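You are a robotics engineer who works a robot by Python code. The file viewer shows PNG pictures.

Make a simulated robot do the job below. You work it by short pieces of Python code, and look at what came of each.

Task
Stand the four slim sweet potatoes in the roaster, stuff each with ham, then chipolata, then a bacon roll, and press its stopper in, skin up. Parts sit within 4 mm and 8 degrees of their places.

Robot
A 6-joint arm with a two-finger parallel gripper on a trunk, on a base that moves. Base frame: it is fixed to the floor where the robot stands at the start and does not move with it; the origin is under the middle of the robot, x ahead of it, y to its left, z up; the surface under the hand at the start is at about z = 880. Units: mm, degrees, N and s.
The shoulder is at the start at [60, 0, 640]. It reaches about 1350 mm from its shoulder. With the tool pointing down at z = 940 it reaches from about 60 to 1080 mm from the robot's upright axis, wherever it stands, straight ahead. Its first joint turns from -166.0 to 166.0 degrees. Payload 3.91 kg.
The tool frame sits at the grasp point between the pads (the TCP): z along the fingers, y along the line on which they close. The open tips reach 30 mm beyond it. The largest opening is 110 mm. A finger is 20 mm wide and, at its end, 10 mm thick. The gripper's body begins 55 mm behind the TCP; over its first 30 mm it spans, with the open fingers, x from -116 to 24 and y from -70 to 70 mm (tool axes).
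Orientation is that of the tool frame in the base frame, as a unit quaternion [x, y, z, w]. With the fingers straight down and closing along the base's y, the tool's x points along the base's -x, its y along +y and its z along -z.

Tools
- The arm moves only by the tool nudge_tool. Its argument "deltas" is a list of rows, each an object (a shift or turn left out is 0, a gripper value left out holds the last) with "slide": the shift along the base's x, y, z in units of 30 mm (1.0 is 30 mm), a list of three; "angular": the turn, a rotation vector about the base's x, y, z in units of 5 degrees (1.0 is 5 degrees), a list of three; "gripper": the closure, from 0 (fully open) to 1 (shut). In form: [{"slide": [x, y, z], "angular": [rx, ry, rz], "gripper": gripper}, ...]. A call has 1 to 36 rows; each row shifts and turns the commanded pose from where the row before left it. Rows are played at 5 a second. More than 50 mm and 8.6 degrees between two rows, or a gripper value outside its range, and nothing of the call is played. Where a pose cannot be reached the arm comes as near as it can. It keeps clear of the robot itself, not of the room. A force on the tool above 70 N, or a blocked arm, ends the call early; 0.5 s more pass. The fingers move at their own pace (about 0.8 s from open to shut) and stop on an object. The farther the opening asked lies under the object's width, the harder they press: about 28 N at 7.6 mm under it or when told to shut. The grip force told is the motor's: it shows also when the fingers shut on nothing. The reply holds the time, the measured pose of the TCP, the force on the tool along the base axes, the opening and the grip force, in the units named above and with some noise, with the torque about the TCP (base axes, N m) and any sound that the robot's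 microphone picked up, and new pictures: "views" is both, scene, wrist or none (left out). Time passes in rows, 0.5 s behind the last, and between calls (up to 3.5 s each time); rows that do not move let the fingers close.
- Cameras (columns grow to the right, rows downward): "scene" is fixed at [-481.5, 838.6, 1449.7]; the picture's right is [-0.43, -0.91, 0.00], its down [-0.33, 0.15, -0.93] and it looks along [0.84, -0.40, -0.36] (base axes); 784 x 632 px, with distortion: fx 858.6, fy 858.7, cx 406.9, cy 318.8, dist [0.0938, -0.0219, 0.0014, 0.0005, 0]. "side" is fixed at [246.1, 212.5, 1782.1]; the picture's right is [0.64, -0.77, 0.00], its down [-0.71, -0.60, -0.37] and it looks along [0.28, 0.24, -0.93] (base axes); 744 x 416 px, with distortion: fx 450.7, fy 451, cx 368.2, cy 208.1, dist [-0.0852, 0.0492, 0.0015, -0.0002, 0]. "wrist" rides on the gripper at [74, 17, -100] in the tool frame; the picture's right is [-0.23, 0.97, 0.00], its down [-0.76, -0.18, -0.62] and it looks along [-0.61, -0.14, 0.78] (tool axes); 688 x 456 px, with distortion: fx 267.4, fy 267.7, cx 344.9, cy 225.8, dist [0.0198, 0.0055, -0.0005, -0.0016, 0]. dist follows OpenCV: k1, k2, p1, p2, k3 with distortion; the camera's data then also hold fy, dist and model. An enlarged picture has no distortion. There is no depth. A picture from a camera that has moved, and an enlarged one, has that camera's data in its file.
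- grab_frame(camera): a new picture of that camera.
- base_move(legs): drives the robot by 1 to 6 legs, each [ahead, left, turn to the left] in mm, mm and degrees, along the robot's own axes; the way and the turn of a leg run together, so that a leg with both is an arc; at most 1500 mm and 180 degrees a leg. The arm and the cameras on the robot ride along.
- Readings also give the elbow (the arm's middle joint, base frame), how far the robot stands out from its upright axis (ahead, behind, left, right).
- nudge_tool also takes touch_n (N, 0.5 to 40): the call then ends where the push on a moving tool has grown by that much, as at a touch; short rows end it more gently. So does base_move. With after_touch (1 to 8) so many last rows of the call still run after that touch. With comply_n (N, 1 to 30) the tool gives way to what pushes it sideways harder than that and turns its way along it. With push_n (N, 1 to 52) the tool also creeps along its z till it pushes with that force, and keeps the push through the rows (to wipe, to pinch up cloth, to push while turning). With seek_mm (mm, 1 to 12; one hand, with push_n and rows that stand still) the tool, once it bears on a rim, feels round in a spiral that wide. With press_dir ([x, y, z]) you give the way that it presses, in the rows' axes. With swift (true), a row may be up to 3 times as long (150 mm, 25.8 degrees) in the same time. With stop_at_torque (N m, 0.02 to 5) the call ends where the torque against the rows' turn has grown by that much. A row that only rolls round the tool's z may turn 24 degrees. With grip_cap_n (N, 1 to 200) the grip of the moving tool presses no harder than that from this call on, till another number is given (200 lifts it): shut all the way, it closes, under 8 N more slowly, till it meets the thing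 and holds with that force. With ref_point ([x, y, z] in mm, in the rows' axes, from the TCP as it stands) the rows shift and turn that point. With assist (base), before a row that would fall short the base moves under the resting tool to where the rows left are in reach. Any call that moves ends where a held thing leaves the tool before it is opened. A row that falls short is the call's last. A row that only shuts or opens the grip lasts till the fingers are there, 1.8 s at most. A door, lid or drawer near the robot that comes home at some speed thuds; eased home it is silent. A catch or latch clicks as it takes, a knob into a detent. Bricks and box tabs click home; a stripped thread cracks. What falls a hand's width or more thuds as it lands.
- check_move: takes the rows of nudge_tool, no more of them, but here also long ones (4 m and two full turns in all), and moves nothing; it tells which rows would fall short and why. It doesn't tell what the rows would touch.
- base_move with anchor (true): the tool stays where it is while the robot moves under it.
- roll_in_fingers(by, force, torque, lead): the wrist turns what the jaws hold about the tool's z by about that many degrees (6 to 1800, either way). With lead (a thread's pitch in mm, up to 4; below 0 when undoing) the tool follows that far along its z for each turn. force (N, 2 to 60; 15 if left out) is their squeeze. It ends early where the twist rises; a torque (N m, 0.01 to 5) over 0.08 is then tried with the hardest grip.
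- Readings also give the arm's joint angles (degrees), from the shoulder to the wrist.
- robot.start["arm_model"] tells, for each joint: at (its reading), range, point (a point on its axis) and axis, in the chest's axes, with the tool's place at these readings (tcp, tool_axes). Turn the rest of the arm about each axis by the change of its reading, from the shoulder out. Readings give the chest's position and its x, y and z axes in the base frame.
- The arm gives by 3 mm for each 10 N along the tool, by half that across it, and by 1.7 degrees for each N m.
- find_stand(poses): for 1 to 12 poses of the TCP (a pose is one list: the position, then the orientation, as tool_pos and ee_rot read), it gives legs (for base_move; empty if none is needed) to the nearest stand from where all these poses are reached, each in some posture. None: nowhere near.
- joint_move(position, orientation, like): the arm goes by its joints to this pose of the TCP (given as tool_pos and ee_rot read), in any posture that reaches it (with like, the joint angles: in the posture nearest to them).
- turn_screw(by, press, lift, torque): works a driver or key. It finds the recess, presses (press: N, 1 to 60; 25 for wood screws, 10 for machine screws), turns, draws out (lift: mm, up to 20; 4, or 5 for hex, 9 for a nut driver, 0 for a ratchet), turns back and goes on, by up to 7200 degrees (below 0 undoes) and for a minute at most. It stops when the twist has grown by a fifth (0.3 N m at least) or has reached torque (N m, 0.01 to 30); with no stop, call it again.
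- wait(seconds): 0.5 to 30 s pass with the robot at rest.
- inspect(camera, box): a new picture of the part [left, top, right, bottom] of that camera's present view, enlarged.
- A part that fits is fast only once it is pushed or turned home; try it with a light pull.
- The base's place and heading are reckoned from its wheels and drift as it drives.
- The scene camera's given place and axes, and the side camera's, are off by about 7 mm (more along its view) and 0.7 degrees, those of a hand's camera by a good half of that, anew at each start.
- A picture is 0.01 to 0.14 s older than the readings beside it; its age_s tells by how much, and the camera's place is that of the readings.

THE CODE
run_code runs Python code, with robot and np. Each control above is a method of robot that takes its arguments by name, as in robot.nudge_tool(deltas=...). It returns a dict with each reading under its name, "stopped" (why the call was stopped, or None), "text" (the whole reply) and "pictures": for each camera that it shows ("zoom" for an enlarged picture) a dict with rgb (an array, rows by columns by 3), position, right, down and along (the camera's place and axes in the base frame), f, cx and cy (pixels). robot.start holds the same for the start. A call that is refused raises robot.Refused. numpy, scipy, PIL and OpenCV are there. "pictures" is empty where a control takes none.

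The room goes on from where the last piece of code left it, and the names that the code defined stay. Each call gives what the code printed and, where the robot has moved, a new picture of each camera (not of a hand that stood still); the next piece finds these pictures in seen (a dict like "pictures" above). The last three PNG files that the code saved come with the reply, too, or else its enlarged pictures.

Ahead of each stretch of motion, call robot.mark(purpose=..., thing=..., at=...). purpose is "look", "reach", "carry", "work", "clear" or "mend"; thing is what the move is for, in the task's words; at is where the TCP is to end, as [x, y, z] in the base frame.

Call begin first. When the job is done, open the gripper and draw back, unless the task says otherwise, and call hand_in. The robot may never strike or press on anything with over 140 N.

Request:
begin()

```text
The code runs in /workdir/runs/start0.
clock: 0.0
tool_pos: [583.5, 164.1, 1146.7]
ee_rot: [0.001, 1.0, 0.0, -0.001]
force: [0.5, 0.3, 1.1]
moment: [0.0, 0.02, -0.02]
gripper_width: 109.9
grasp_force: 0.1
joint angles: [-17.5, -3.5, 0.0, 85.7, 0.0, 97.7, 17.5]
elbow: [70.1, 4.2, 1236.4]
robot x, y, heading: [0.1, -0.3, 0.2]
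stands out: [703.0, 305.0, 305.0, 305.0]
chest position: [60.7, 0.1, 639.8]
chest axes: [[1.0, 0.0, -0.0026], [0.0, 1.0, -0.0005], [0.0026, 0.0005, 1.0]]
at 0 s; pictures: scene, wrist, side
```

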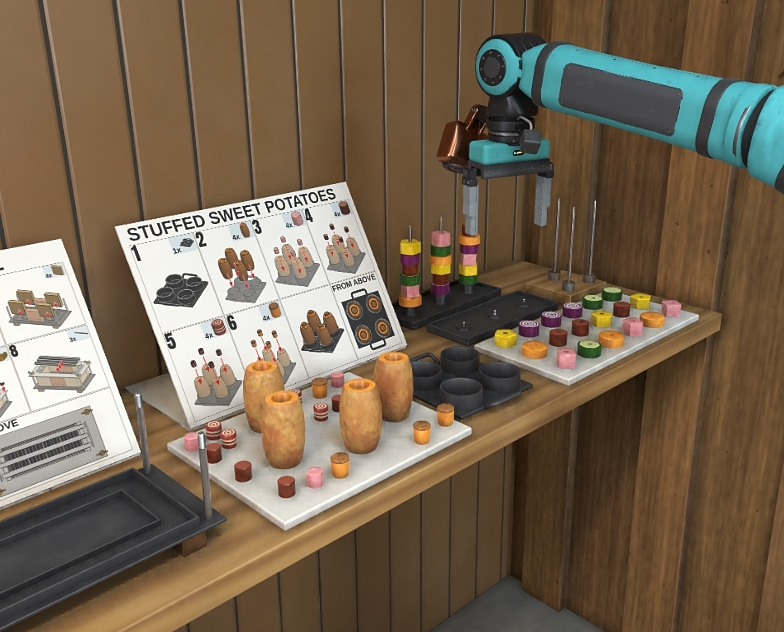

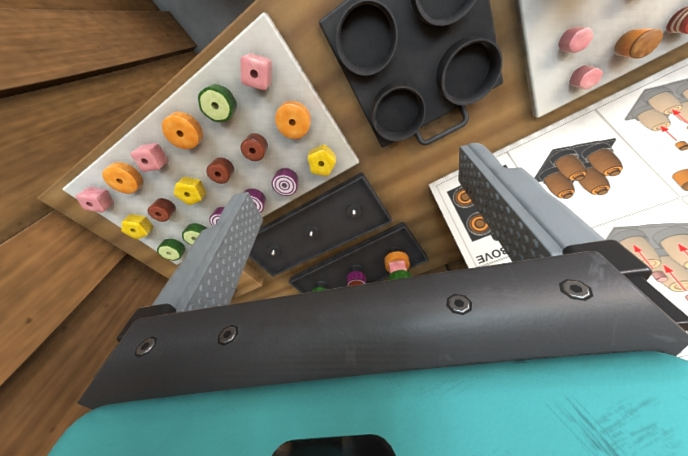

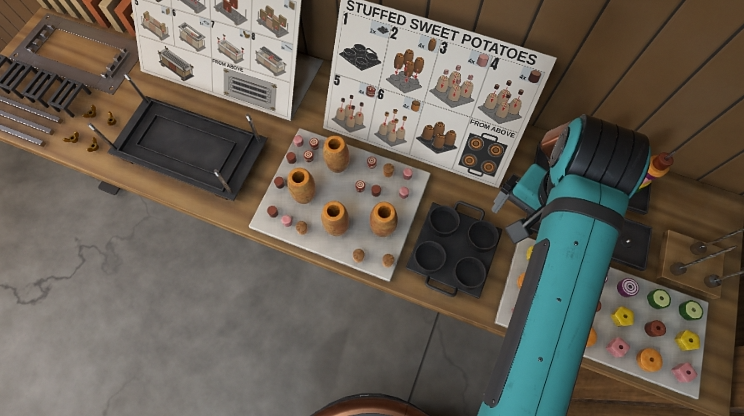

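```python
from PIL import Image
import cv2
print(robot.start.keys())
print(robot.start['arm_model'])
def save(p,name,scale=1):
    im=Image.fromarray(p['rgb'] if isinstance(p,dict) else p)
    if scale!=1: im=im.resize((int(im.width*scale),int(im.height*scale)),Image.LANCZOS)
    im.save(name)
r=robot.inspect(camera='side',box=[320,0,560,190]); print(r['text']); z=r['pictures']['zoom']; print({k:v for k,v in z.items() if k!='rgb'}, z['rgb'].shape); save(z,'a.png')
r=robot.inspect(camera='side',box=[245,120,435,285]); z=r['pictures']['zoom']; save(z,'b.png')
r=robot.inspect(camera='scene',box=[160,330,480,535]); z=r['pictures']['zoom']; save(z,'c.png')
```

```text
dict_keys(['stopped', 'text', 'clock', 'tool_pos', 'ee_rot', 'force', 'moment', 'gripper_width', 'grasp_force', 'joint angles', 'elbow', 'robot x, y, heading', 'stands out', 'chest position', 'chest axes', 'pictures', 'arm_model'])
{'at': [-17.45, -3.52, 0.0, 85.74, -0.03, 97.7, 17.45], 'range': [[-164.0, 164.0], [-84.0, 118.0], [0.0, 0.0], [2.0, 147.0], [-164.0, 164.0], [-115.0, 115.0], [-172.0, 172.0]], 'point': [[-1.3, -0.3, -149.3], [-1.7, -0.3, 0.7], [-12.6, -3.7, 178.2], [6.1, 2.3, 595.2], [165.4, 52.4, 665.2], [517.0, 162.9, 716.6], [517.3, 163.0, 646.6]], 'axis': [[0.0026, 0.0005, -1.0], [-0.2999, 0.954, -0.0003], [0.0, 0.0, 0.0], [-0.2999, 0.954, -0.0003], [0.9448, 0.2971, 0.1381], [-0.2999, 0.954, -0.0008], [0.0041, 0.0004, -1.0]], 'slides': [False, False, False, False, False, False, False], 'tcp': [517.8, 163.0, 511.6], 'tool_axes': [[-1.0, 0.0, -0.0041], [0.0, 1.0, 0.0004], [0.0041, 0.0004, -1.0]]}
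2.12 times; it has an f, cx and cy of its own
{'position': array([ 246.1,  212.5, 1782.1]), 'right': array([ 0.6435, -0.7654,  0.    ]), 'down': array([-0.7108, -0.5976, -0.3709]), 'along': array([ 0.2839,  0.2387, -0.9287]), 'f': 957.3, 'cx': 214.4, 'cy': 455.4, 'age_s': 0.087} (417, 744, 3)
at 0 s; pictures: a.png, b.png, c.png
```

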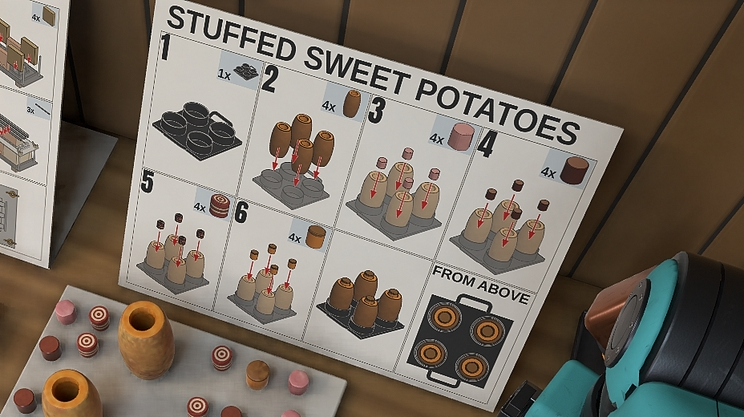

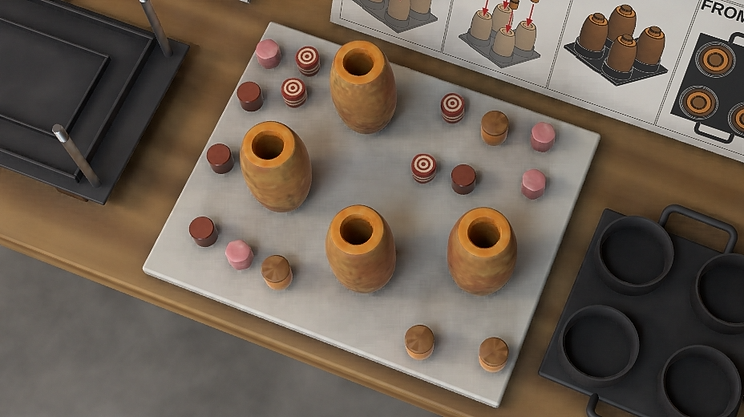

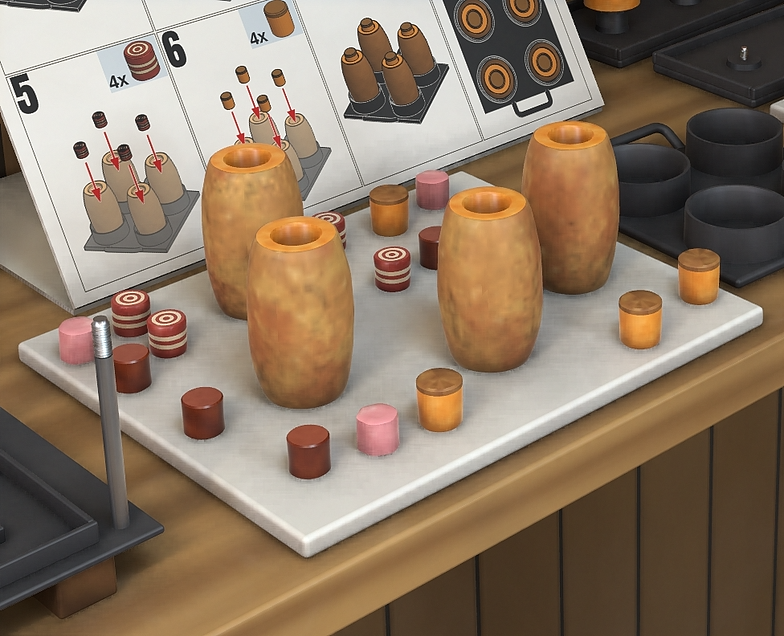

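```python
r=robot.inspect(camera='scene',box=[270,265,400,370]); z=r['pictures']['zoom']; save(z,'a.png')
r=robot.inspect(camera='scene',box=[400,325,540,430]); z=r['pictures']['zoom']; save(z,'b.png')
r=robot.inspect(camera='side',box=[400,195,510,305]); z=r['pictures']['zoom']; save(z,'c.png')
for k,p in robot.start['pictures'].items(): print(k,{a:b for a,b in p.items() if a!='rgb'})
```

```text
scene {'position': array([-481.5,  838.6, 1449.7]), 'right': array([-0.4255, -0.905 ,  0.    ]), 'down': array([-0.3251,  0.1528, -0.9333]), 'along': array([ 0.8446, -0.3971, -0.3592]), 'f': 858.6, 'cx': 406.9, 'cy': 318.8, 'fy': 858.7, 'dist': array([ 0.0938, -0.0219,  0.0014,  0.0005,  0.    ]), 'model': 'radial', 'age_s': 0.086}
wrist {'position': array([ 509.9,  181.5, 1247.9]), 'right': array([ 2.266e-01,  9.740e-01, -1.000e-04]), 'down': array([ 0.762 , -0.1772,  0.6229]), 'along': array([ 0.6066, -0.1412, -0.7823]), 'f': 267.4, 'cx': 344.9, 'cy': 225.8, 'fy': 267.7, 'dist': array([ 0.0198,  0.0055, -0.0005, -0.0016,  0.    ]), 'model': 'radial', 'age_s': 0.047}
side {'position': array([ 246.1,  212.5, 1782.1]), 'right': array([ 0.6435, -0.7654,  0.    ]), 'down': array([-0.7108, -0.5976, -0.3709]), 'along': array([ 0.2839,  0.2387, -0.9287]), 'f': 450.7, 'cx': 368.2, 'cy': 208.1, 'fy': 451.0, 'dist': array([-0.0852,  0.0492,  0.0015, -0.0002,  0.    ]), 'model': 'radial', 'age_s': 0.087}
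at 0 s; pictures: a.png, b.png, c.png
```

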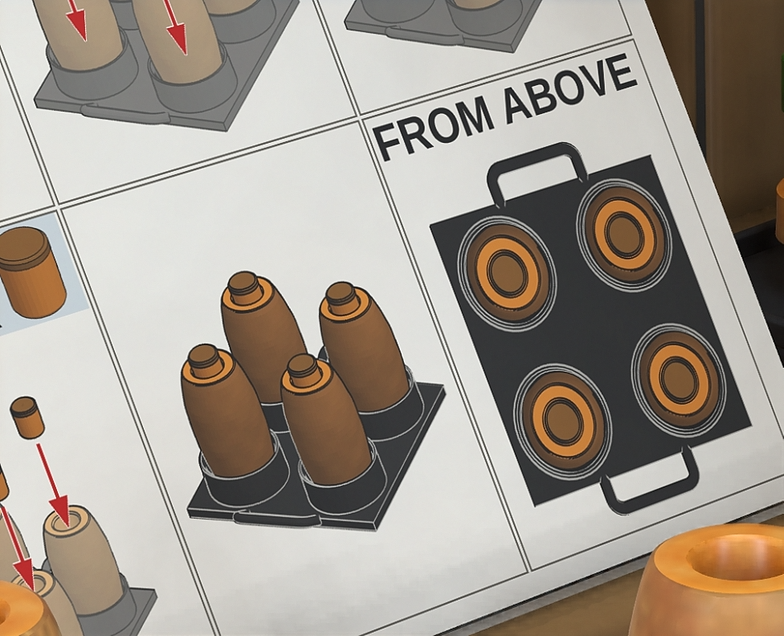

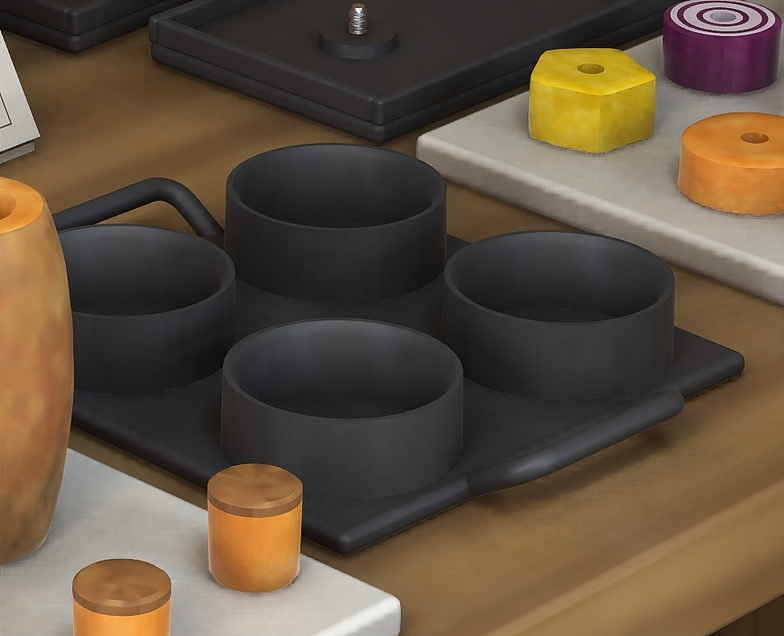

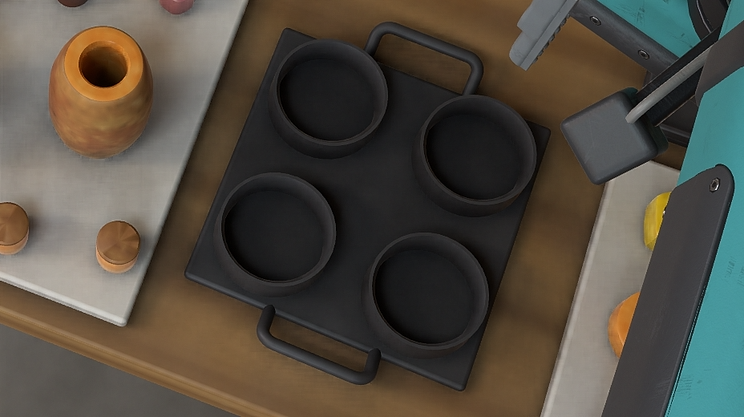

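```python
from scipy.spatial.transform import Rotation as Rot
from scipy.optimize import least_squares
np.set_printoptions(precision=2,suppress=True,linewidth=160)
def camR(p):
    R=np.array([p['right'],p['down'],p['along']],float)
    U,S,Vt=np.linalg.svd(R); return U@Vt
def camK(p): return np.array([[p['f'],0,p['cx']],[0,p.get('fy',p['f']),p['cy']],[0,0,1.]])
def camD(p): return np.array(p.get('dist',np.zeros(5)),float)
def norm_pts(p,uv):
    uv=np.array(uv,float).reshape(-1,1,2)
    return cv2.undistortPointsIter(uv,camK(p),camD(p),None,None,(cv2.TERM_CRITERIA_COUNT|cv2.TERM_CRITERIA_EPS,50,1e-9)).reshape(-1,2)
def ray(p,uv):
    n=norm_pts(p,uv); d=np.c_[n,np.ones(len(n))]@camR(p)
    return (d/np.linalg.norm(d,axis=1,keepdims=True))
def proj(p,X):
    X=np.array(X,float).reshape(-1,3); c=(X-p['position'])@camR(p).T
    uv,_=cv2.projectPoints(c,np.zeros(3),np.zeros(3),camK(p),camD(p)); return uv.reshape(-1,2)
def onz(p,uv,z):
    d=ray(p,uv); t=(z-p['position'][2])/d[:,2]; return p['position']+d*t[:,None]
def tri(obs):
    A=np.zeros((3,3));b=np.zeros(3);L=[]
    for p,uv in obs:
        d=ray(p,uv)[0];M=np.eye(3)-np.outer(d,d);A+=M;b+=M@p['position'];L.append((M,p['position']))
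    X=np.linalg.solve(A,b); return X,[round(float(np.linalg.norm(M@(X-o))),1) for M,o in L]
zs=robot.inspect(camera='side',box=[245,120,435,285])['pictures']['zoom']
zc=robot.inspect(camera='scene',box=[160,330,480,535])['pictures']['zoom']
pts={'P1':((358,62),(247,157)),'P2':((267,145),(296,233)),'P3':((356,230),(487,202)),'P4':((483,233),(570,135)),
'H1':((267,48),(78,326)),'H2':((238,250),(377,414)),'H3':((543,132),(432,177)),
'C1':((248,92),(130,353)),'C2':((218,154),(202,397)),'C3':((201,227),(308,436)),
'B1':((307,56),(130,299)),'B2':((293,88),(167,319)),'B3':((452,103),(328,218)),'B4':((424,163),(392,254)),
'S1':((275,267),(439,378)),'S2':((419,338),(640,299)),'S3':((494,350),(699,257)),'S4':((495,123),(388,191))}
est={}
for k,(a,b) in pts.items():
    X,e=tri([(zs,a),(zc,b)]);est[k]=X;print(k,X,e)
for a,b in [((271,22),(20,343)),((143,267),(305,543)),((499,403),(763,308)),((600,133),(462,172))]:
    print('corner',*tri([(zs,a),(zc,b)]))
zs2=robot.inspect(camera='side',box=[400,195,510,305])['pictures']['zoom']
zc2=robot.inspect(camera='scene',box=[400,325,540,430])['pictures']['zoom']
w0=robot.start['pictures']['wrist']
for k,a,b,c in [('K1',(331,91),(122,270),(470,68)),('K2',(278,227),(343,368),None),('K3',(430,290),(559,277),(367,35)),('K4',(480,149),(336,185),(398,110))]:
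    X,e=tri([(zs2,a),(zc2,b)]);est[k]=X;print(k,X,e)
    if c: print('   w',onz(w0,c,X[2]),tri([(zs2,a),(zc2,b),(w0,c)]))
for a,b in [((186,274),(343,540)),((464,388),(744,358))]:
    print('rcorner',*tri([(zs2,a),(zc2,b)]))
```

```text
P1 [556.74 565.31 974.48] [0.7, 0.7]
P2 [453.92 569.94 975.38] [0.5, 0.5]
P3 [445.72 468.63 975.4 ] [1.3, 1.3]
P4 [507.03 393.01 974.89] [1.8, 1.8]
H1 [542.35 667.81 901.73] [0.3, 0.3]
H2 [386.64 553.75 903.08] [0.3, 0.3]
H3 [636.46 428.62 902.12] [1.5, 1.5]
C1 [499.08 649.77 902.95] [0.0, 0.0]
C2 [438.91 627.73 903.38] [0.1, 0.1]
C3 [381.27 591.18 903.54] [0.0, 0.0]
B1 [559.57 635.29 901.98] [0.2, 0.2]
B2 [527.8  622.77 902.35] [0.3, 0.3]
B3 [606.34 506.09 903.6 ] [0.8, 0.8]
B4 [546.8  487.57 903.2 ] [0.9, 0.9]
S1 [394.4  517.67 910.26] [0.5, 0.5]
S2 [425.14 389.23 910.56] [1.6, 1.6]
S3 [456.12 337.21 910.33] [1.7, 1.7]
S4 [613.91 464.54 909.06] [2.1, 2.1]
corner [571.45 694.25 882.74] [0.2, 0.2]
corner [326.78 611.66 882.51] [0.6, 0.6]
corner [430.69 309.88 884.4 ] [1.4, 1.4]
corner [676.7  393.79 882.24] [1.0, 1.0]
K1 [600.59 302.3  901.6 ] [2.1, 2.1]
   w [[590.91 306.46 901.6 ]] (array([594.38, 304.11, 905.48]), [5.0, 3.2, 4.4])
K2 [519.15 277.61 902.17] [2.1, 2.1]
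K3 [544.09 195.8  902.09] [3.1, 3.1]
   w [[535.04 199.6  902.09]] (array([538.56, 198.18, 906.09]), [5.1, 4.0, 4.0])
K4 [626.45 220.41 901.62] [3.1, 3.1]
   w [[616.53 223.68 901.62]] (array([620.29, 222.47, 904.93]), [5.2, 4.2, 4.7])
rcorner [472.98 301.9  878.74] [2.3, 2.3]
rcorner [519.77 150.54 879.1 ] [2.9, 2.9]
at 0 s; pictures: 009_zoom.png, 010_zoom.png, 011_zoom.png
```

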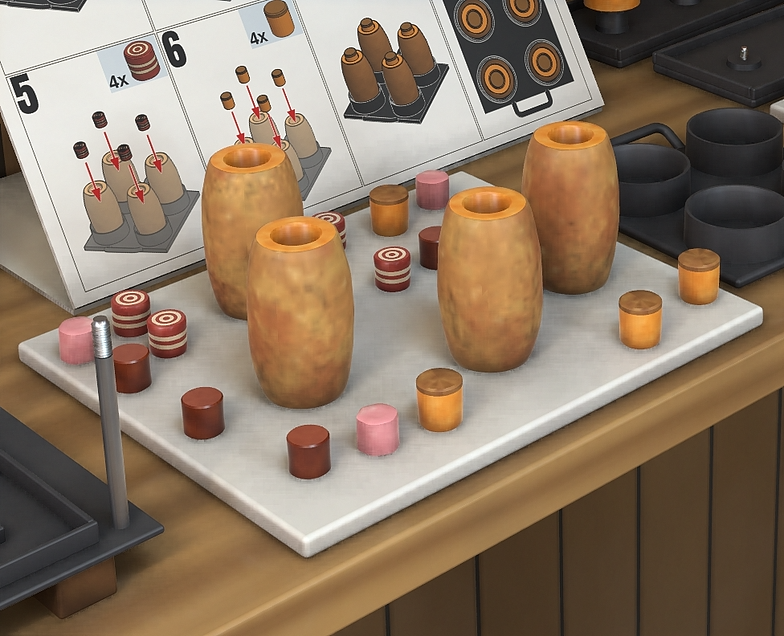

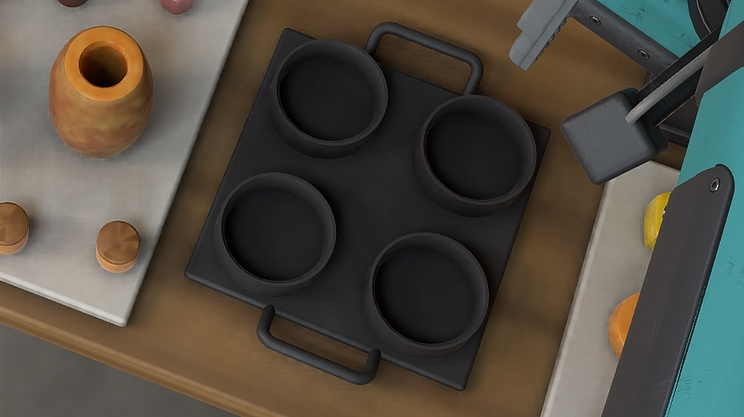

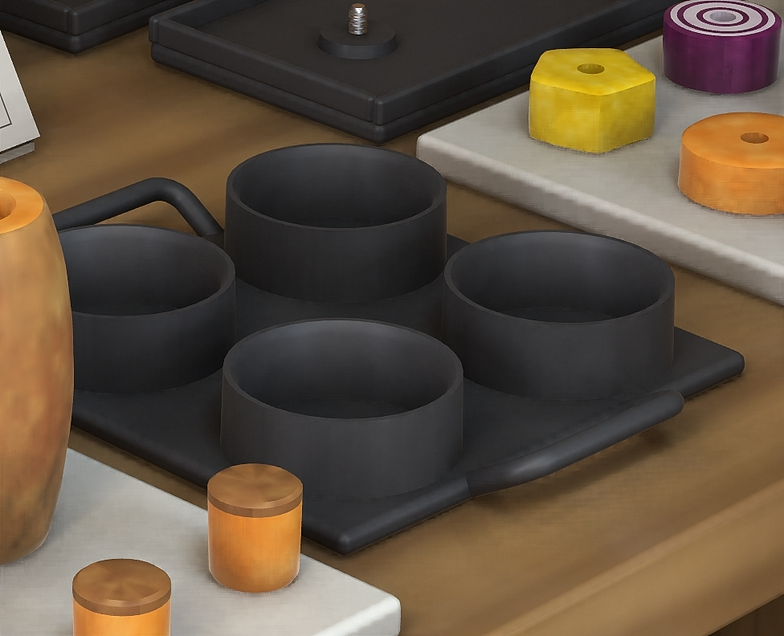

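```python
sc=robot.start['pictures']['scene'];sd=robot.start['pictures']['side']
for a,b in [((557,57),(346,181)),((499,187),(408,343)),((323,127),(193,431))]:
    print('sheet',*tri([(sd,a),(sc,b)]))
g1=robot.inspect(camera='scene',box=[420,90,590,235])['pictures']['zoom'];save(g1,'a.png')
g2=robot.inspect(camera='side',box=[480,120,620,250])['pictures']['zoom'];save(g2,'b.png')
g3=robot.inspect(camera='wrist',box=[140,120,600,330])['pictures']['zoom'];save(g3,'c.png')
```

```text
sheet [ 893.76  306.77 1137.58] [1.4, 1.4]
sheet [747.46 256.71 881.14] [1.9, 1.9]
sheet [610.59 656.24 874.04] [2.8, 2.8]
at 0 s; pictures: a.png, b.png, c.png
```

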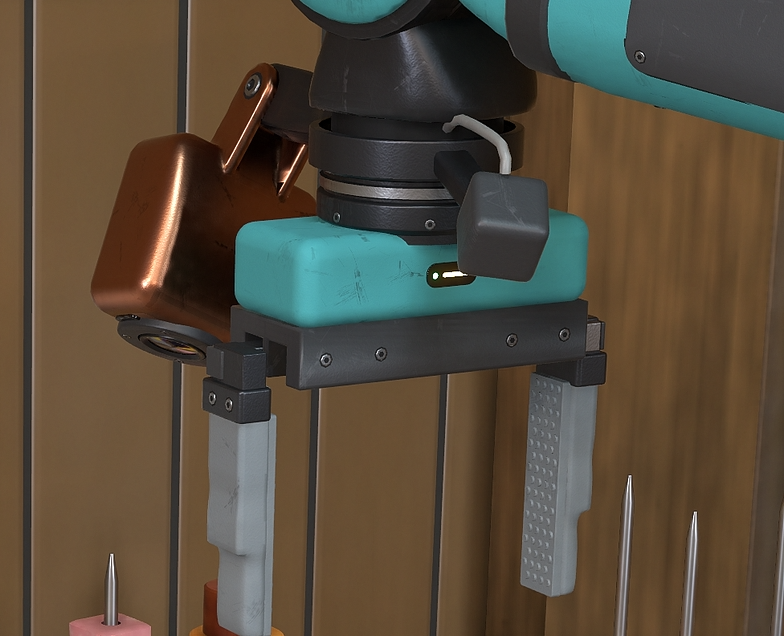

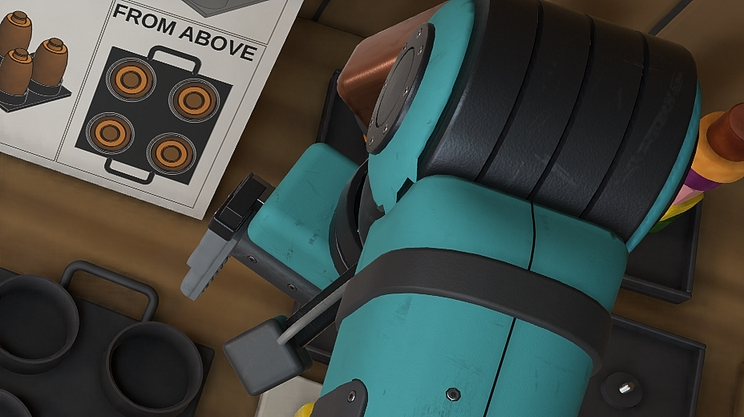

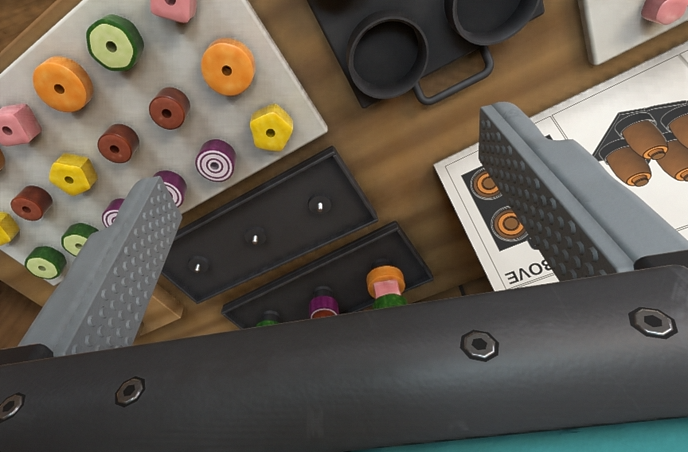

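```python
import time
for a,b in [((245,118),(138,395)),((215,172),(201,435))]:
    print('post',*tri([(sd,a),(sc,b)]))
t=time.time()
for i in range(4):
    r=robot.grab_frame(camera='wrist');p=r['pictures']['wrist'];print(p['position'],p['right']*1e3,p['along']*1e3, list(r.keys()))
print(time.time()-t)
t=time.time()
f1=robot.inspect(camera='wrist',box=[170,175,320,275])['pictures']['zoom'];save(f1,'a.png')
f2=robot.inspect(camera='wrist',box=[420,125,570,225])['pictures']['zoom'];save(f2,'b.png')
f3=robot.inspect(camera='wrist',box=[310,0,535,150])['pictures']['zoom'];save(f3,'c.png')
print(time.time()-t)
for f in (f1,f2,f3): print({k:v for k,v in f.items() if k!='rgb'})
```

```text
post [ 474.41  733.94 1004.02] [1.2, 1.2]
post [ 350.83  689.83 1002.54] [0.3, 0.3]
[ 509.9  181.5 1247.9] [226.6 974.   -0.1] [ 606.6 -141.2 -782.3] ['stopped', 'text', 'taken', 'pictures']
[ 509.9  181.5 1247.9] [226.6 974.   -0.1] [ 606.6 -141.2 -782.3] ['stopped', 'text', 'taken', 'pictures']
[ 509.9  181.5 1247.9] [226.6 974.   -0.1] [ 606.6 -141.2 -782.3] ['stopped', 'text', 'taken', 'pictures']
[ 509.9  181.5 1247.9] [226.6 974.   -0.1] [ 606.6 -141.2 -782.3] ['stopped', 'text', 'taken', 'pictures']
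2.982328176498413
2.653841018676758
{'position': array([ 509.9,  181.5, 1247.9]), 'right': array([ 0.23,  0.97, -0.  ]), 'down': array([ 0.76, -0.18,  0.62]), 'along': array([ 0.61, -0.14, -0.78]), 'f': 1212.0, 'cx': 791.7, 'cy': 229.5, 'age_s': 0.047}
{'position': array([ 509.9,  181.5, 1247.9]), 'right': array([ 0.23,  0.97, -0.  ]), 'down': array([ 0.76, -0.18,  0.62]), 'along': array([ 0.61, -0.14, -0.78]), 'f': 1214.9, 'cx': -331.4, 'cy': 455.5, 'age_s': 0.047}
{'position': array([ 509.9,  181.5, 1247.9]), 'right': array([ 0.23,  0.97, -0.  ]), 'down': array([ 0.76, -0.18,  0.62]), 'along': array([ 0.61, -0.14, -0.78]), 'f': 824.6, 'cx': 107.3, 'cy': 683.0, 'age_s': 0.047}
at 0 s; pictures: a.png, b.png, c.png
```

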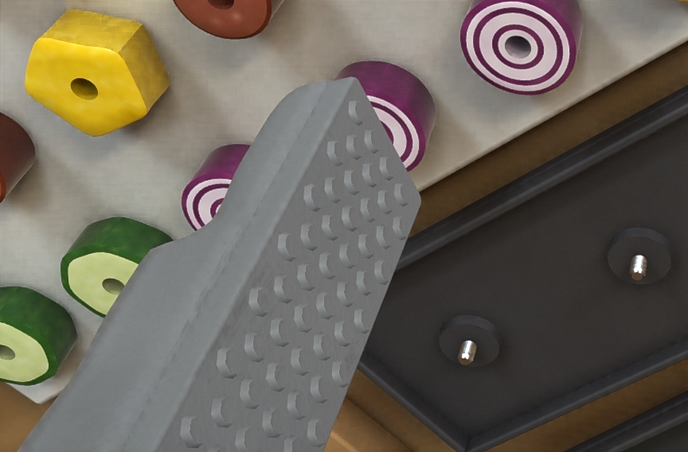

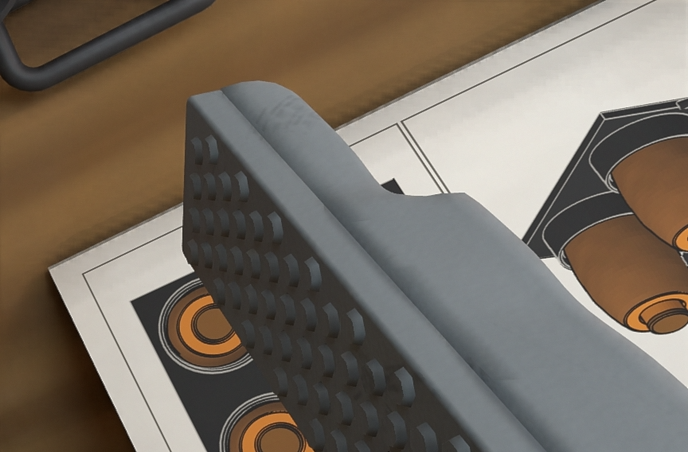

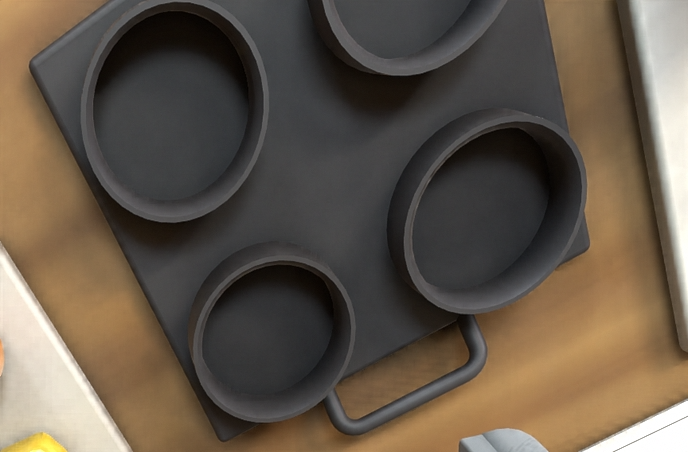

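```python
from scipy.ndimage import map_coordinates, gaussian_filter
print(repr(robot.start['ee_rot']),repr(robot.start['tool_pos']))
est['H4']=onz(zs,(533,179),902.5)[0]; est['C4']=onz(zs,(463,174),903)[0]
print(est['H4'],est['C4'])
SIZE={'wrist':(688,456),'scene':(784,632),'side':(744,416)}
def look(cam,X,half,base=None,maxzoom=6):
    p=base if base is not None else (robot.grab_frame(camera=cam)['pictures'][cam] if cam=='wrist' else robot.start['pictures'][cam])
    X=np.array(X,float);W,H=SIZE[cam]
    if (X-p['position'])@p['along']<20: return None
    a=np.linspace(0,2*np.pi,16)
    uv=proj(p,np.r_[X+half*np.c_[np.cos(a),np.sin(a),0*a],[X+[0,0,half*.5],X-[0,0,half*.5]]])
    c=proj(p,X)[0]
    if not(0<c[0]<W and 0<c[1]<H): return None
    lo,hi=uv.min(0),uv.max(0);c=(lo+hi)/2
    s=min(1,max((hi[0]-lo[0])/W,(hi[1]-lo[1])/H,1/maxzoom));w,h=W*s,H*s
    l=min(max(c[0]-w/2,0),W-w);t=min(max(c[1]-h/2,0),H-h)
    z=robot.inspect(camera=cam,box=[int(round(l)),int(round(t)),int(round(l+w)),int(round(t+h))])['pictures']['zoom']
    z['cam']=cam;return z
def montage(ims,name,cols=3,w=460):
    ims=[Image.fromarray(i['rgb'] if isinstance(i,dict) else i) for i in ims]
    ims=[i.resize((w,int(i.height*w/i.width)),Image.LANCZOS) for i in ims]
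    h=max(i.height for i in ims);rows=(len(ims)+cols-1)//cols
    M=Image.new('RGB',(cols*w,rows*h))
    for k,i in enumerate(ims): M.paste(i,((k%cols)*w,(k//cols)*h))
    M.save(name)
V={}
for cam in ('side','scene'):
    V[cam]={k:look(cam,X,40 if k[0] in 'KP' else 20) for k,X in est.items()}
V['w0']={k:look('wrist',est[k]+[-9,4,0],42 if k[0] in 'KP' else 20,base=w0) for k in ('K1','K3','K4','H3','H4','S4')}
V['w0']['fL']=f1;V['w0']['fR']=f2
montage([V['side'][k] for k in ('P4','K2','S3','H2','C3','B4')],'a.png')
montage([V['scene'][k] for k in ('P4','K2','S3','H2','C3','B4')],'b.png')
montage([V['w0'][k] for k in ('K1','K3','K4','H3','H4','S4')],'c.png')
```

```text
[0.001, 1.0, 0.0, -0.001] [583.5, 164.1, 1146.7]
[594.82 406.21 902.5 ] [559.86 454.68 903.  ]
at 0 s; pictures: a.png, b.png, c.png
```

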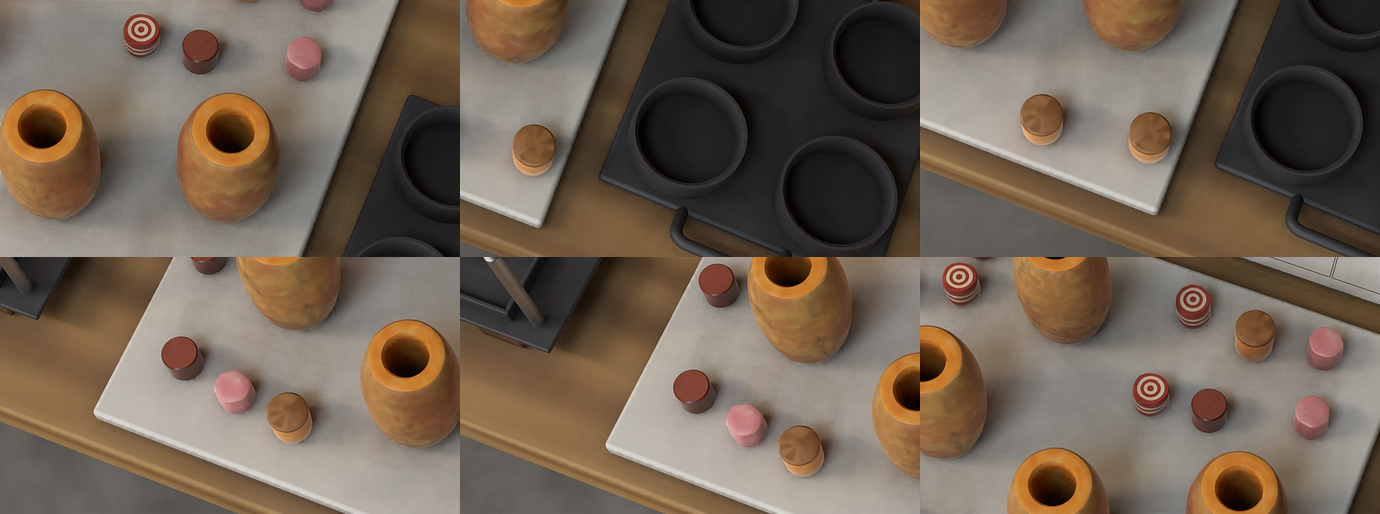

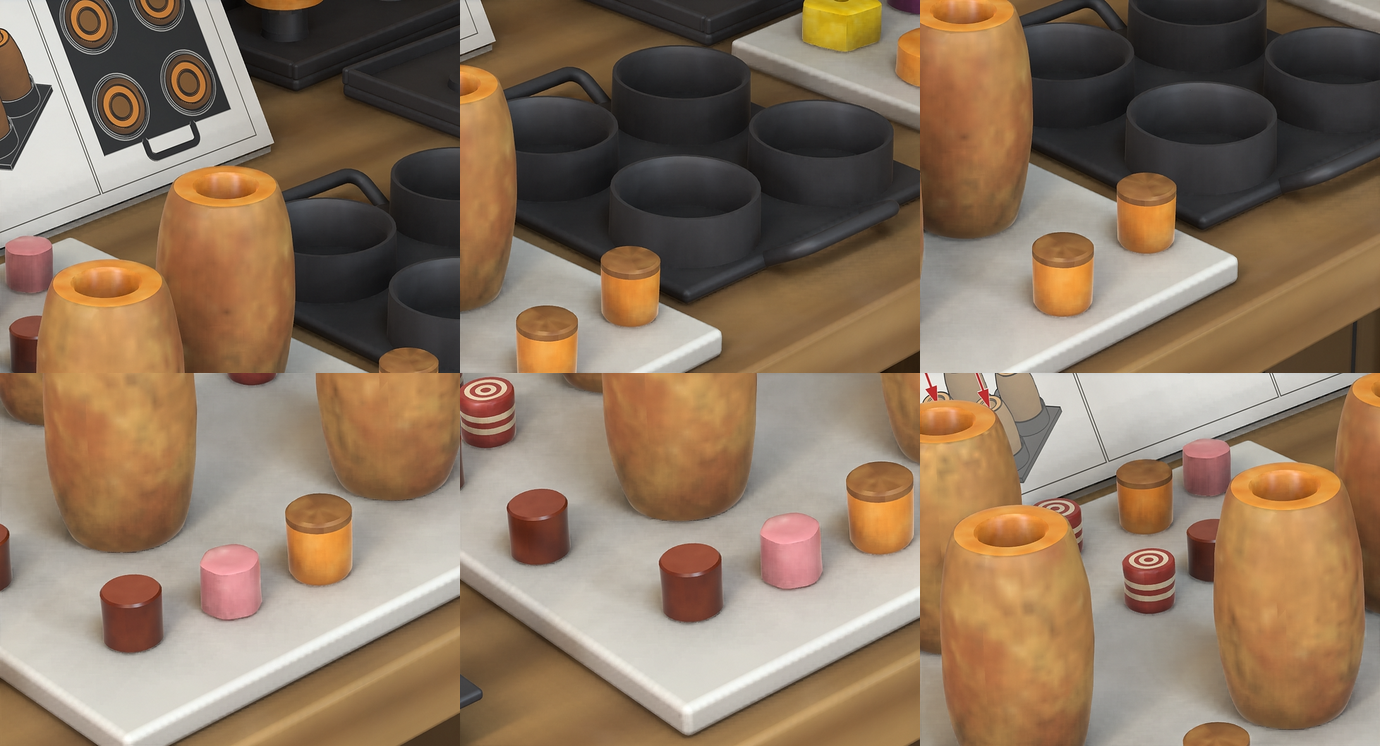

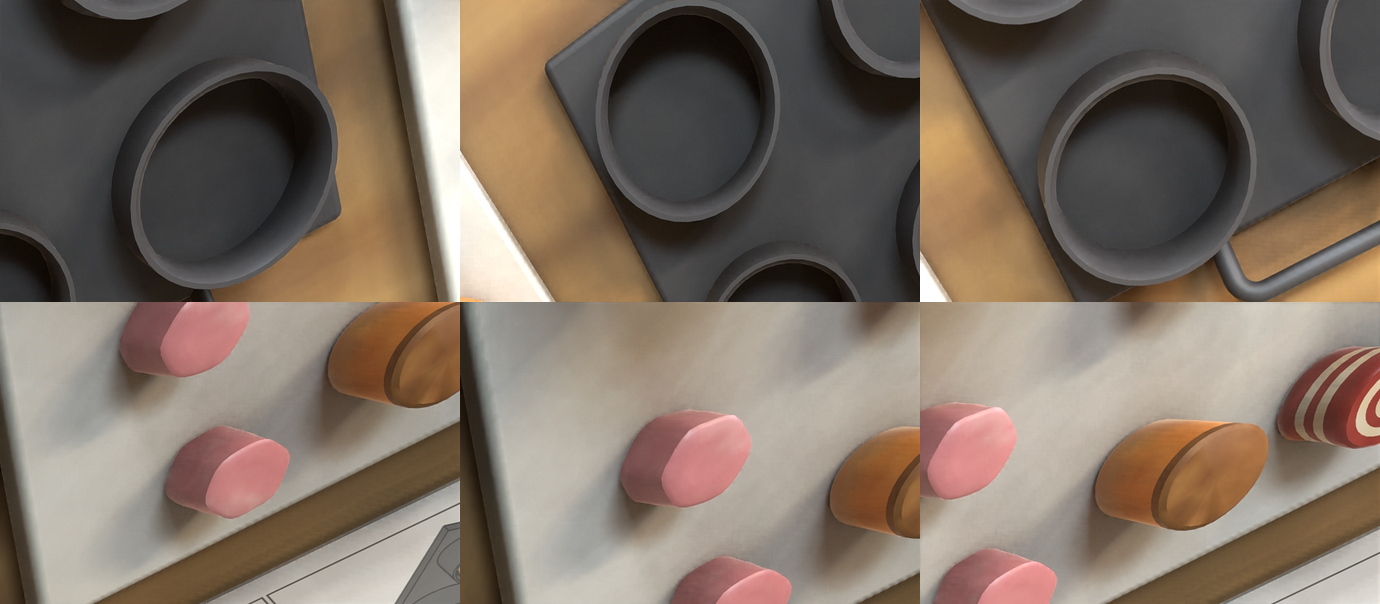

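```python
R0=Rot.from_quat([0,1,0,0])
def Ryaw(y): return Rot.from_euler('z',y,degrees=True)*R0
ST={'p':np.array(robot.start['tool_pos'],float),'R':Rot.from_quat(robot.start['ee_rot']),'g':0.0,'last':robot.start}
LOG=[]
def gw(w): return float(np.clip(1-w/110.,0,1))
def polyline(pts,blend):
    pts=[np.array(p,float) for p in pts];out=[pts[0]]
    for i in range(1,len(pts)-1):
        a,b,c=pts[i-1],pts[i],pts[i+1]
        la,lc=np.linalg.norm(a-b),np.linalg.norm(c-b)
        if la<1e-6 or lc<1e-6: out.append(b);continue
        bl=blend[i-1] if hasattr(blend,'__len__') else blend
        bi,bo=bl if hasattr(bl,'__len__') else (bl,bl)
        ra=min(bi,la*(1 if i==1 else .5));rc=min(bo,lc*(1 if i==len(pts)-2 else .5))
        s=b+(a-b)/la*ra;e=b+(c-b)/lc*rc
        for t in np.linspace(0,1,15): out.append((1-t)**2*s+2*t*(1-t)*b+t*t*e)
    out.append(pts[-1]);return np.array(out)
def plan(wps,R=None,width=None,vmax=42,acc=14,blend=30,rot_span=(0,1),g_span=(0,1),dec=None):
    P=polyline([ST['p']]+list(wps),blend);s=np.r_[0,np.cumsum(np.linalg.norm(np.diff(P,axis=0),axis=1))];L=max(s[-1],1e-6)
    rv=np.zeros(3) if R is None else (R*ST['R'].inv()).as_rotvec(degrees=True)
    ang=np.linalg.norm(rv);dec=dec or acc
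    x=np.linspace(0,L,2001);xm=(x[1:]+x[:-1])/2
    v=np.minimum(vmax,np.minimum(np.sqrt(2*acc*xm),np.sqrt(2*dec*(L-xm))))
    if ang>1e-6:
        vr=8.0/ang*L*(rot_span[1]-rot_span[0]);v=np.minimum(v,vr)
    T=np.r_[0,np.cumsum(np.diff(x)/v)];n=max(1,int(np.ceil(T[-1])))
    ss=np.interp(np.linspace(0,T[-1],n+1),T,x)
    Q=np.c_[[np.interp(ss,s,P[:,k]) for k in range(3)]].T
    fr=np.clip((ss/L-rot_span[0])/(rot_span[1]-rot_span[0]),0,1)
    fg=np.clip((ss/L-g_span[0])/(g_span[1]-g_span[0]),0,1)
    rows=[]
    for i in range(n):
        row={'slide':((Q[i+1]-Q[i])/30).tolist(),'angular':(rv*(fr[i+1]-fr[i])/5).tolist()}
        if width is not None and fg[i+1]>0: row['gripper']=gw(width)
        rows.append(row)
    return rows
def rep(r):
    e=(Rot.from_quat(r['ee_rot'])*ST['R'].inv()).as_rotvec(degrees=True)
    print('t',r['clock'],'pos',r['tool_pos'],'cmd',ST['p'],'roterr',e,'F',r['force'],'M',r['moment'],'w',r['gripper_width'],'gf',r['grasp_force'],'stop',r['stopped'],{k:r[k] for k in r if k not in robot.start})
def play(rows,**kw):
    r=robot.nudge_tool(deltas=rows,**kw)
    for row in rows:
        ST['p']=ST['p']+30*np.array(row.get('slide',[0,0,0]));ST['R']=Rot.from_rotvec(5*np.array(row.get('angular',[0,0,0.])),degrees=True)*ST['R']
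        if 'gripper' in row: ST['g']=row['gripper']
    if r['stopped']: ST['p']=np.array(r['tool_pos'],float)
    ST['last']=r;LOG.append({k:v for k,v in r.items() if k!='pictures'});rep(r);return r
def go(wps,R=None,width=None,kw={},**pk): return play(plan(wps,R,width,**pk),**kw)
tgt=[500,396,1045]
rows=plan([tgt],Ryaw(-45),80)
print(len(rows),robot.check_move(deltas=rows)['text'])
robot.mark(purpose='reach',thing='sweet potato',at=[500,396,955])
r=play(rows);print(r['text'])
```

```text
10 every row is in reach
t 3.2 pos [498.7, 395.9, 1046.7] cmd [ 500.  396. 1045.] roterr [-0.09 -0.21  0.23] F [1.0, 0.0, 0.2] M [0.02, -0.04, -0.02] w 80.1 gf 0.1 stop None {"joints allow a turn about the tool's z of": [80.0, -260.0]}
clock: 3.2
tool_pos: [498.7, 395.9, 1046.7]
ee_rot: [0.381, 0.925, 0.0, 0.002]
force: [1.0, 0.0, 0.2]
moment: [0.02, -0.04, -0.02]
gripper_width: 80.1
grasp_force: 0.1
joint angles: [-42.2, -0.8, 0.0, 93.4, -0.2, 87.1, 87.0]
elbow: [86.5, 24.8, 1231.7]
joints allow a turn about the tool's z of: [80.0, -260.0]
robot x, y, heading: [0.1, -0.3, 0.2]
stands out: [622.0, 305.0, 485.0, 305.0]
chest position: [60.5, 0.6, 639.8]
chest axes: [[1.0, 0.0, -0.0024], [0.0, 1.0, -0.0013], [0.0024, 0.0013, 1.0]]
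at 3 s; pictures: scene, wrist, side
```

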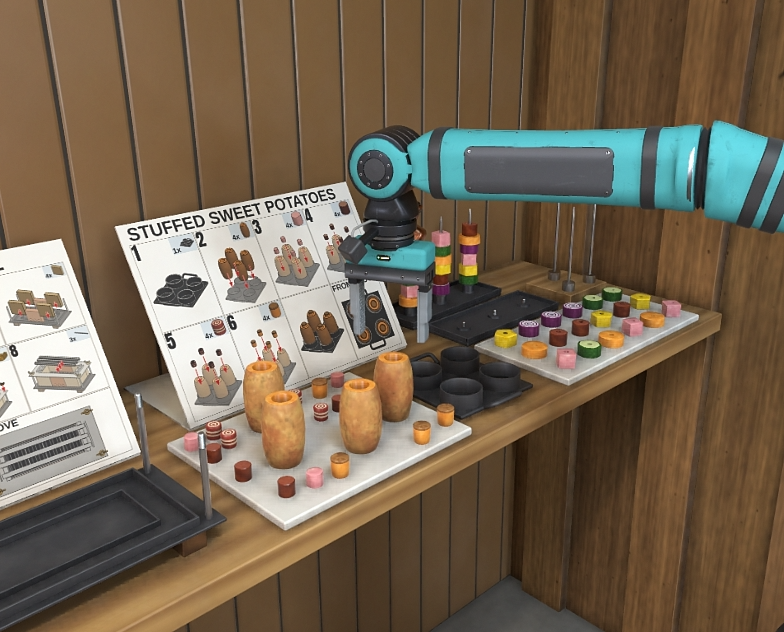

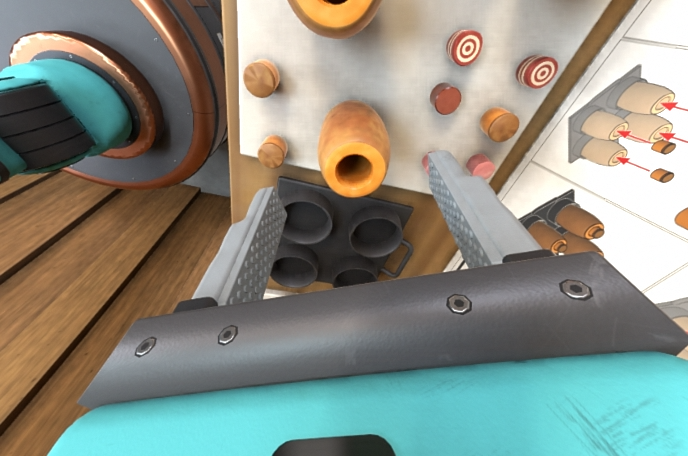

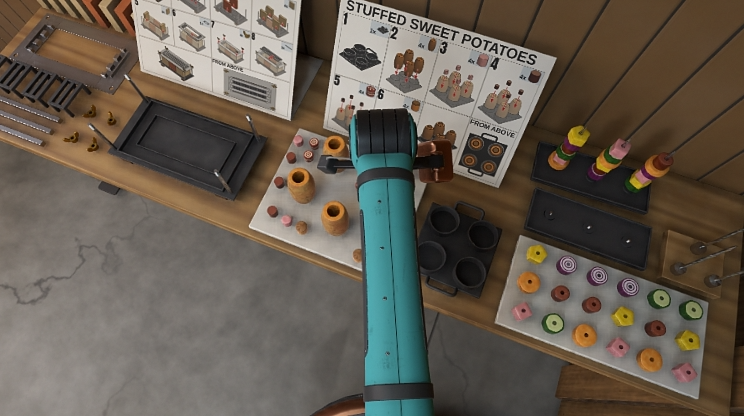

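```python
w1=robot.grab_frame(camera='wrist')['pictures']['wrist']
print(w1['position'],seen['wrist']['position'])
for p,r in ((w0,robot.start),(w1,ST['last'])):
    Rt=Rot.from_quat(r['ee_rot']).as_matrix()
    print((p['position']-r['tool_pos'])@Rt, Rot.from_matrix(Rt.T@camR(p).T).as_rotvec(degrees=True))
V['w1']={k:look('wrist',est[k]+[-7,3,4],42 if k[0] in 'KP' else 22,base=w1) for k in ('K1','K2','K3','K4','P4','H3','S2','S3','S4','B3','B4','C4')}
V['w1']['fL']=robot.inspect(camera='wrist',box=[190,175,385,305])['pictures']['zoom']
V['w1']['fR']=robot.inspect(camera='wrist',box=[380,140,575,270])['pictures']['zoom']
g4=robot.inspect(camera='scene',box=[325,245,455,350])['pictures']['zoom']
montage([V['w1'][k] for k in ('K1','K2','P4','S2','S3','S4','B3','B4','C4')],'a.png')
montage([V['w1']['fL'],V['w1']['fR']],'b.png',2,688)
save(g4,'c.png')
```

```text
[ 456.5  460.8 1149.6] [ 456.5  460.8 1149.6]
[  73.84   17.25 -101.05] [-27.52 -34.55  98.59]
[  75.29   16.51 -103.15] [-27.33 -34.48  98.83]
at 3 s; pictures: a.png, b.png, c.png
```

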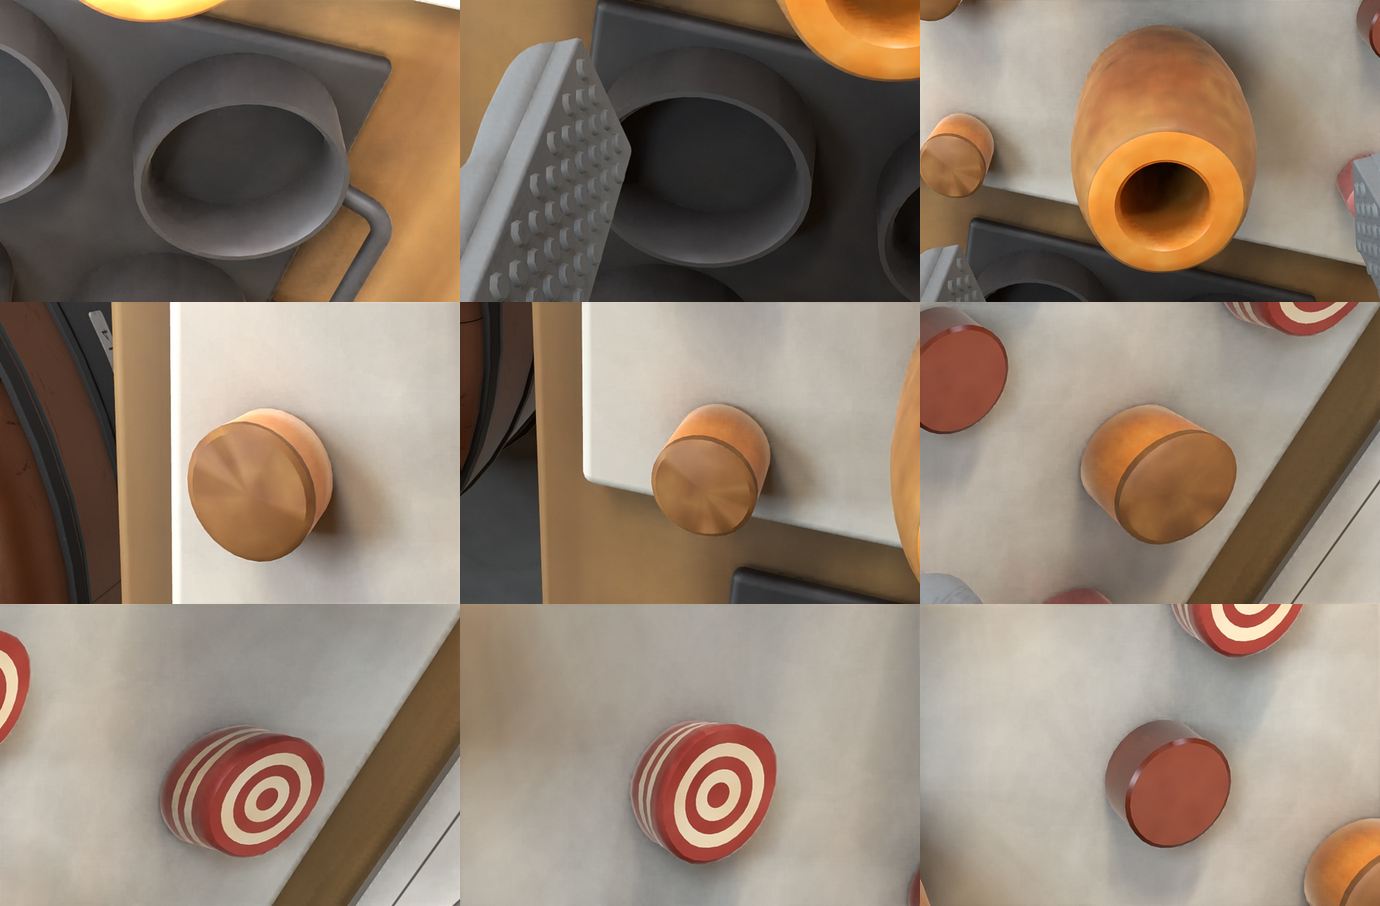

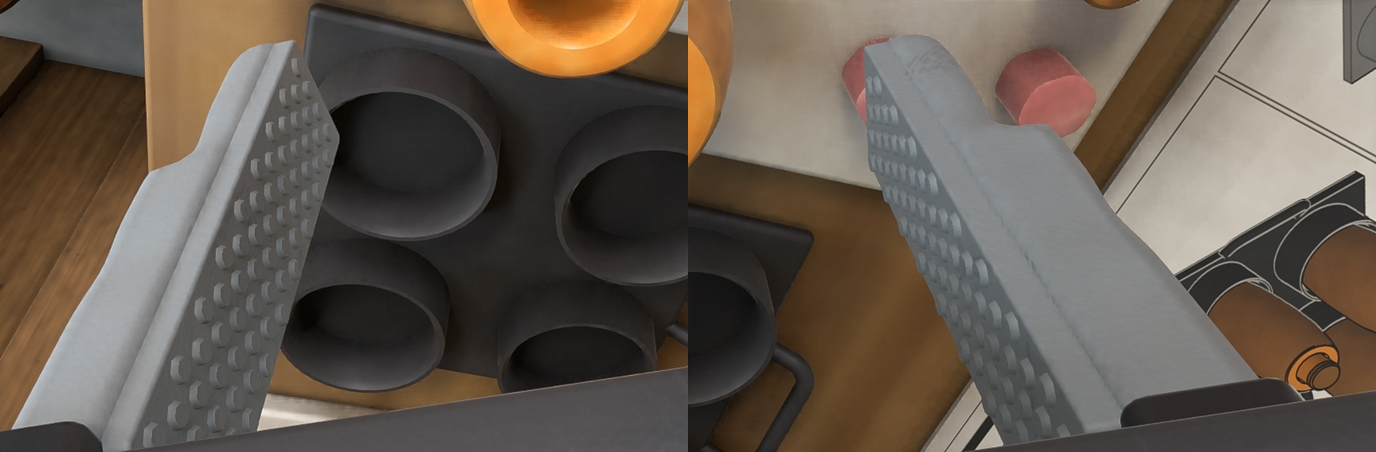

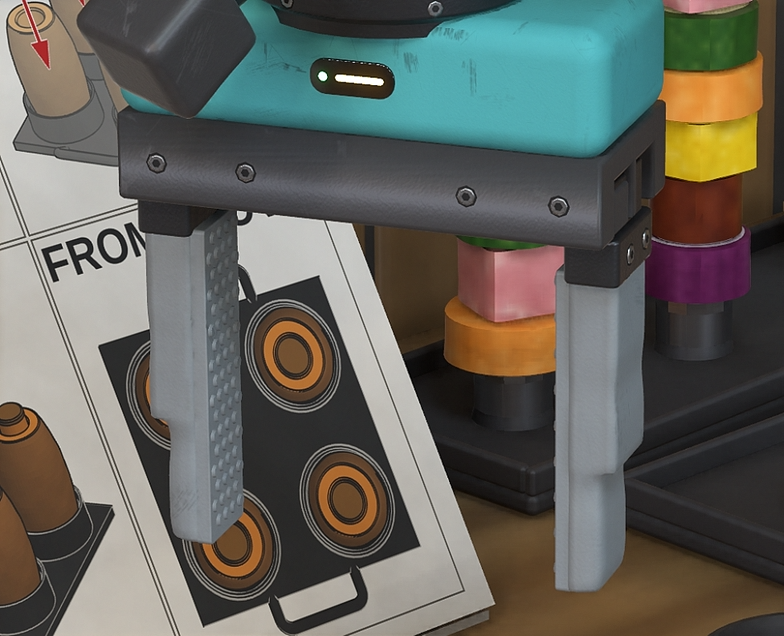

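```python
for i in range(3):
    r=robot.wait(seconds=0.5);p=robot.grab_frame(camera='wrist')['pictures']['wrist']
    Rt=Rot.from_quat(r['ee_rot']).as_matrix()
    print(r['clock'],r['tool_pos'],r['ee_rot'],r['force'],p['position'],(p['position']-r['tool_pos'])@Rt, Rot.from_matrix(Rt.T@camR(p).T).as_rotvec(degrees=True),r['joint angles'],p['along']*1000)
```

```text
3.7 [498.4, 394.6, 1046.6] [0.381, 0.925, 0.0, 0.002] [-0.1, 0.1, 0.1] [ 458.4  460.7 1148.8] [  74.57   18.91 -102.45] [-27.35 -34.48  98.82] [-42.1, -0.9, 0.0, 93.5, -0.2, 87.1, 86.9] [ 333.1 -528.5 -780.9]
4.2 [498.4, 394.6, 1046.5] [0.381, 0.925, 0.0, 0.002] [-0.6, 0.1, -0.4] [ 458.4  460.7 1148.8] [  74.57   18.91 -102.55] [-27.35 -34.49  98.82] [-42.1, -0.9, 0.0, 93.5, -0.2, 87.1, 86.9] [ 333.1 -528.6 -780.8]
4.7 [498.4, 394.6, 1046.6] [0.381, 0.925, 0.0, 0.002] [1.0, 0.3, -0.8] [ 458.4  460.7 1148.8] [  74.57   18.91 -102.45] [-27.35 -34.49  98.82] [-42.1, -0.9, 0.0, 93.5, -0.2, 87.1, 86.9] [ 333.1 -528.6 -780.8]
at 5 s; pictures: scene, wrist, side
```

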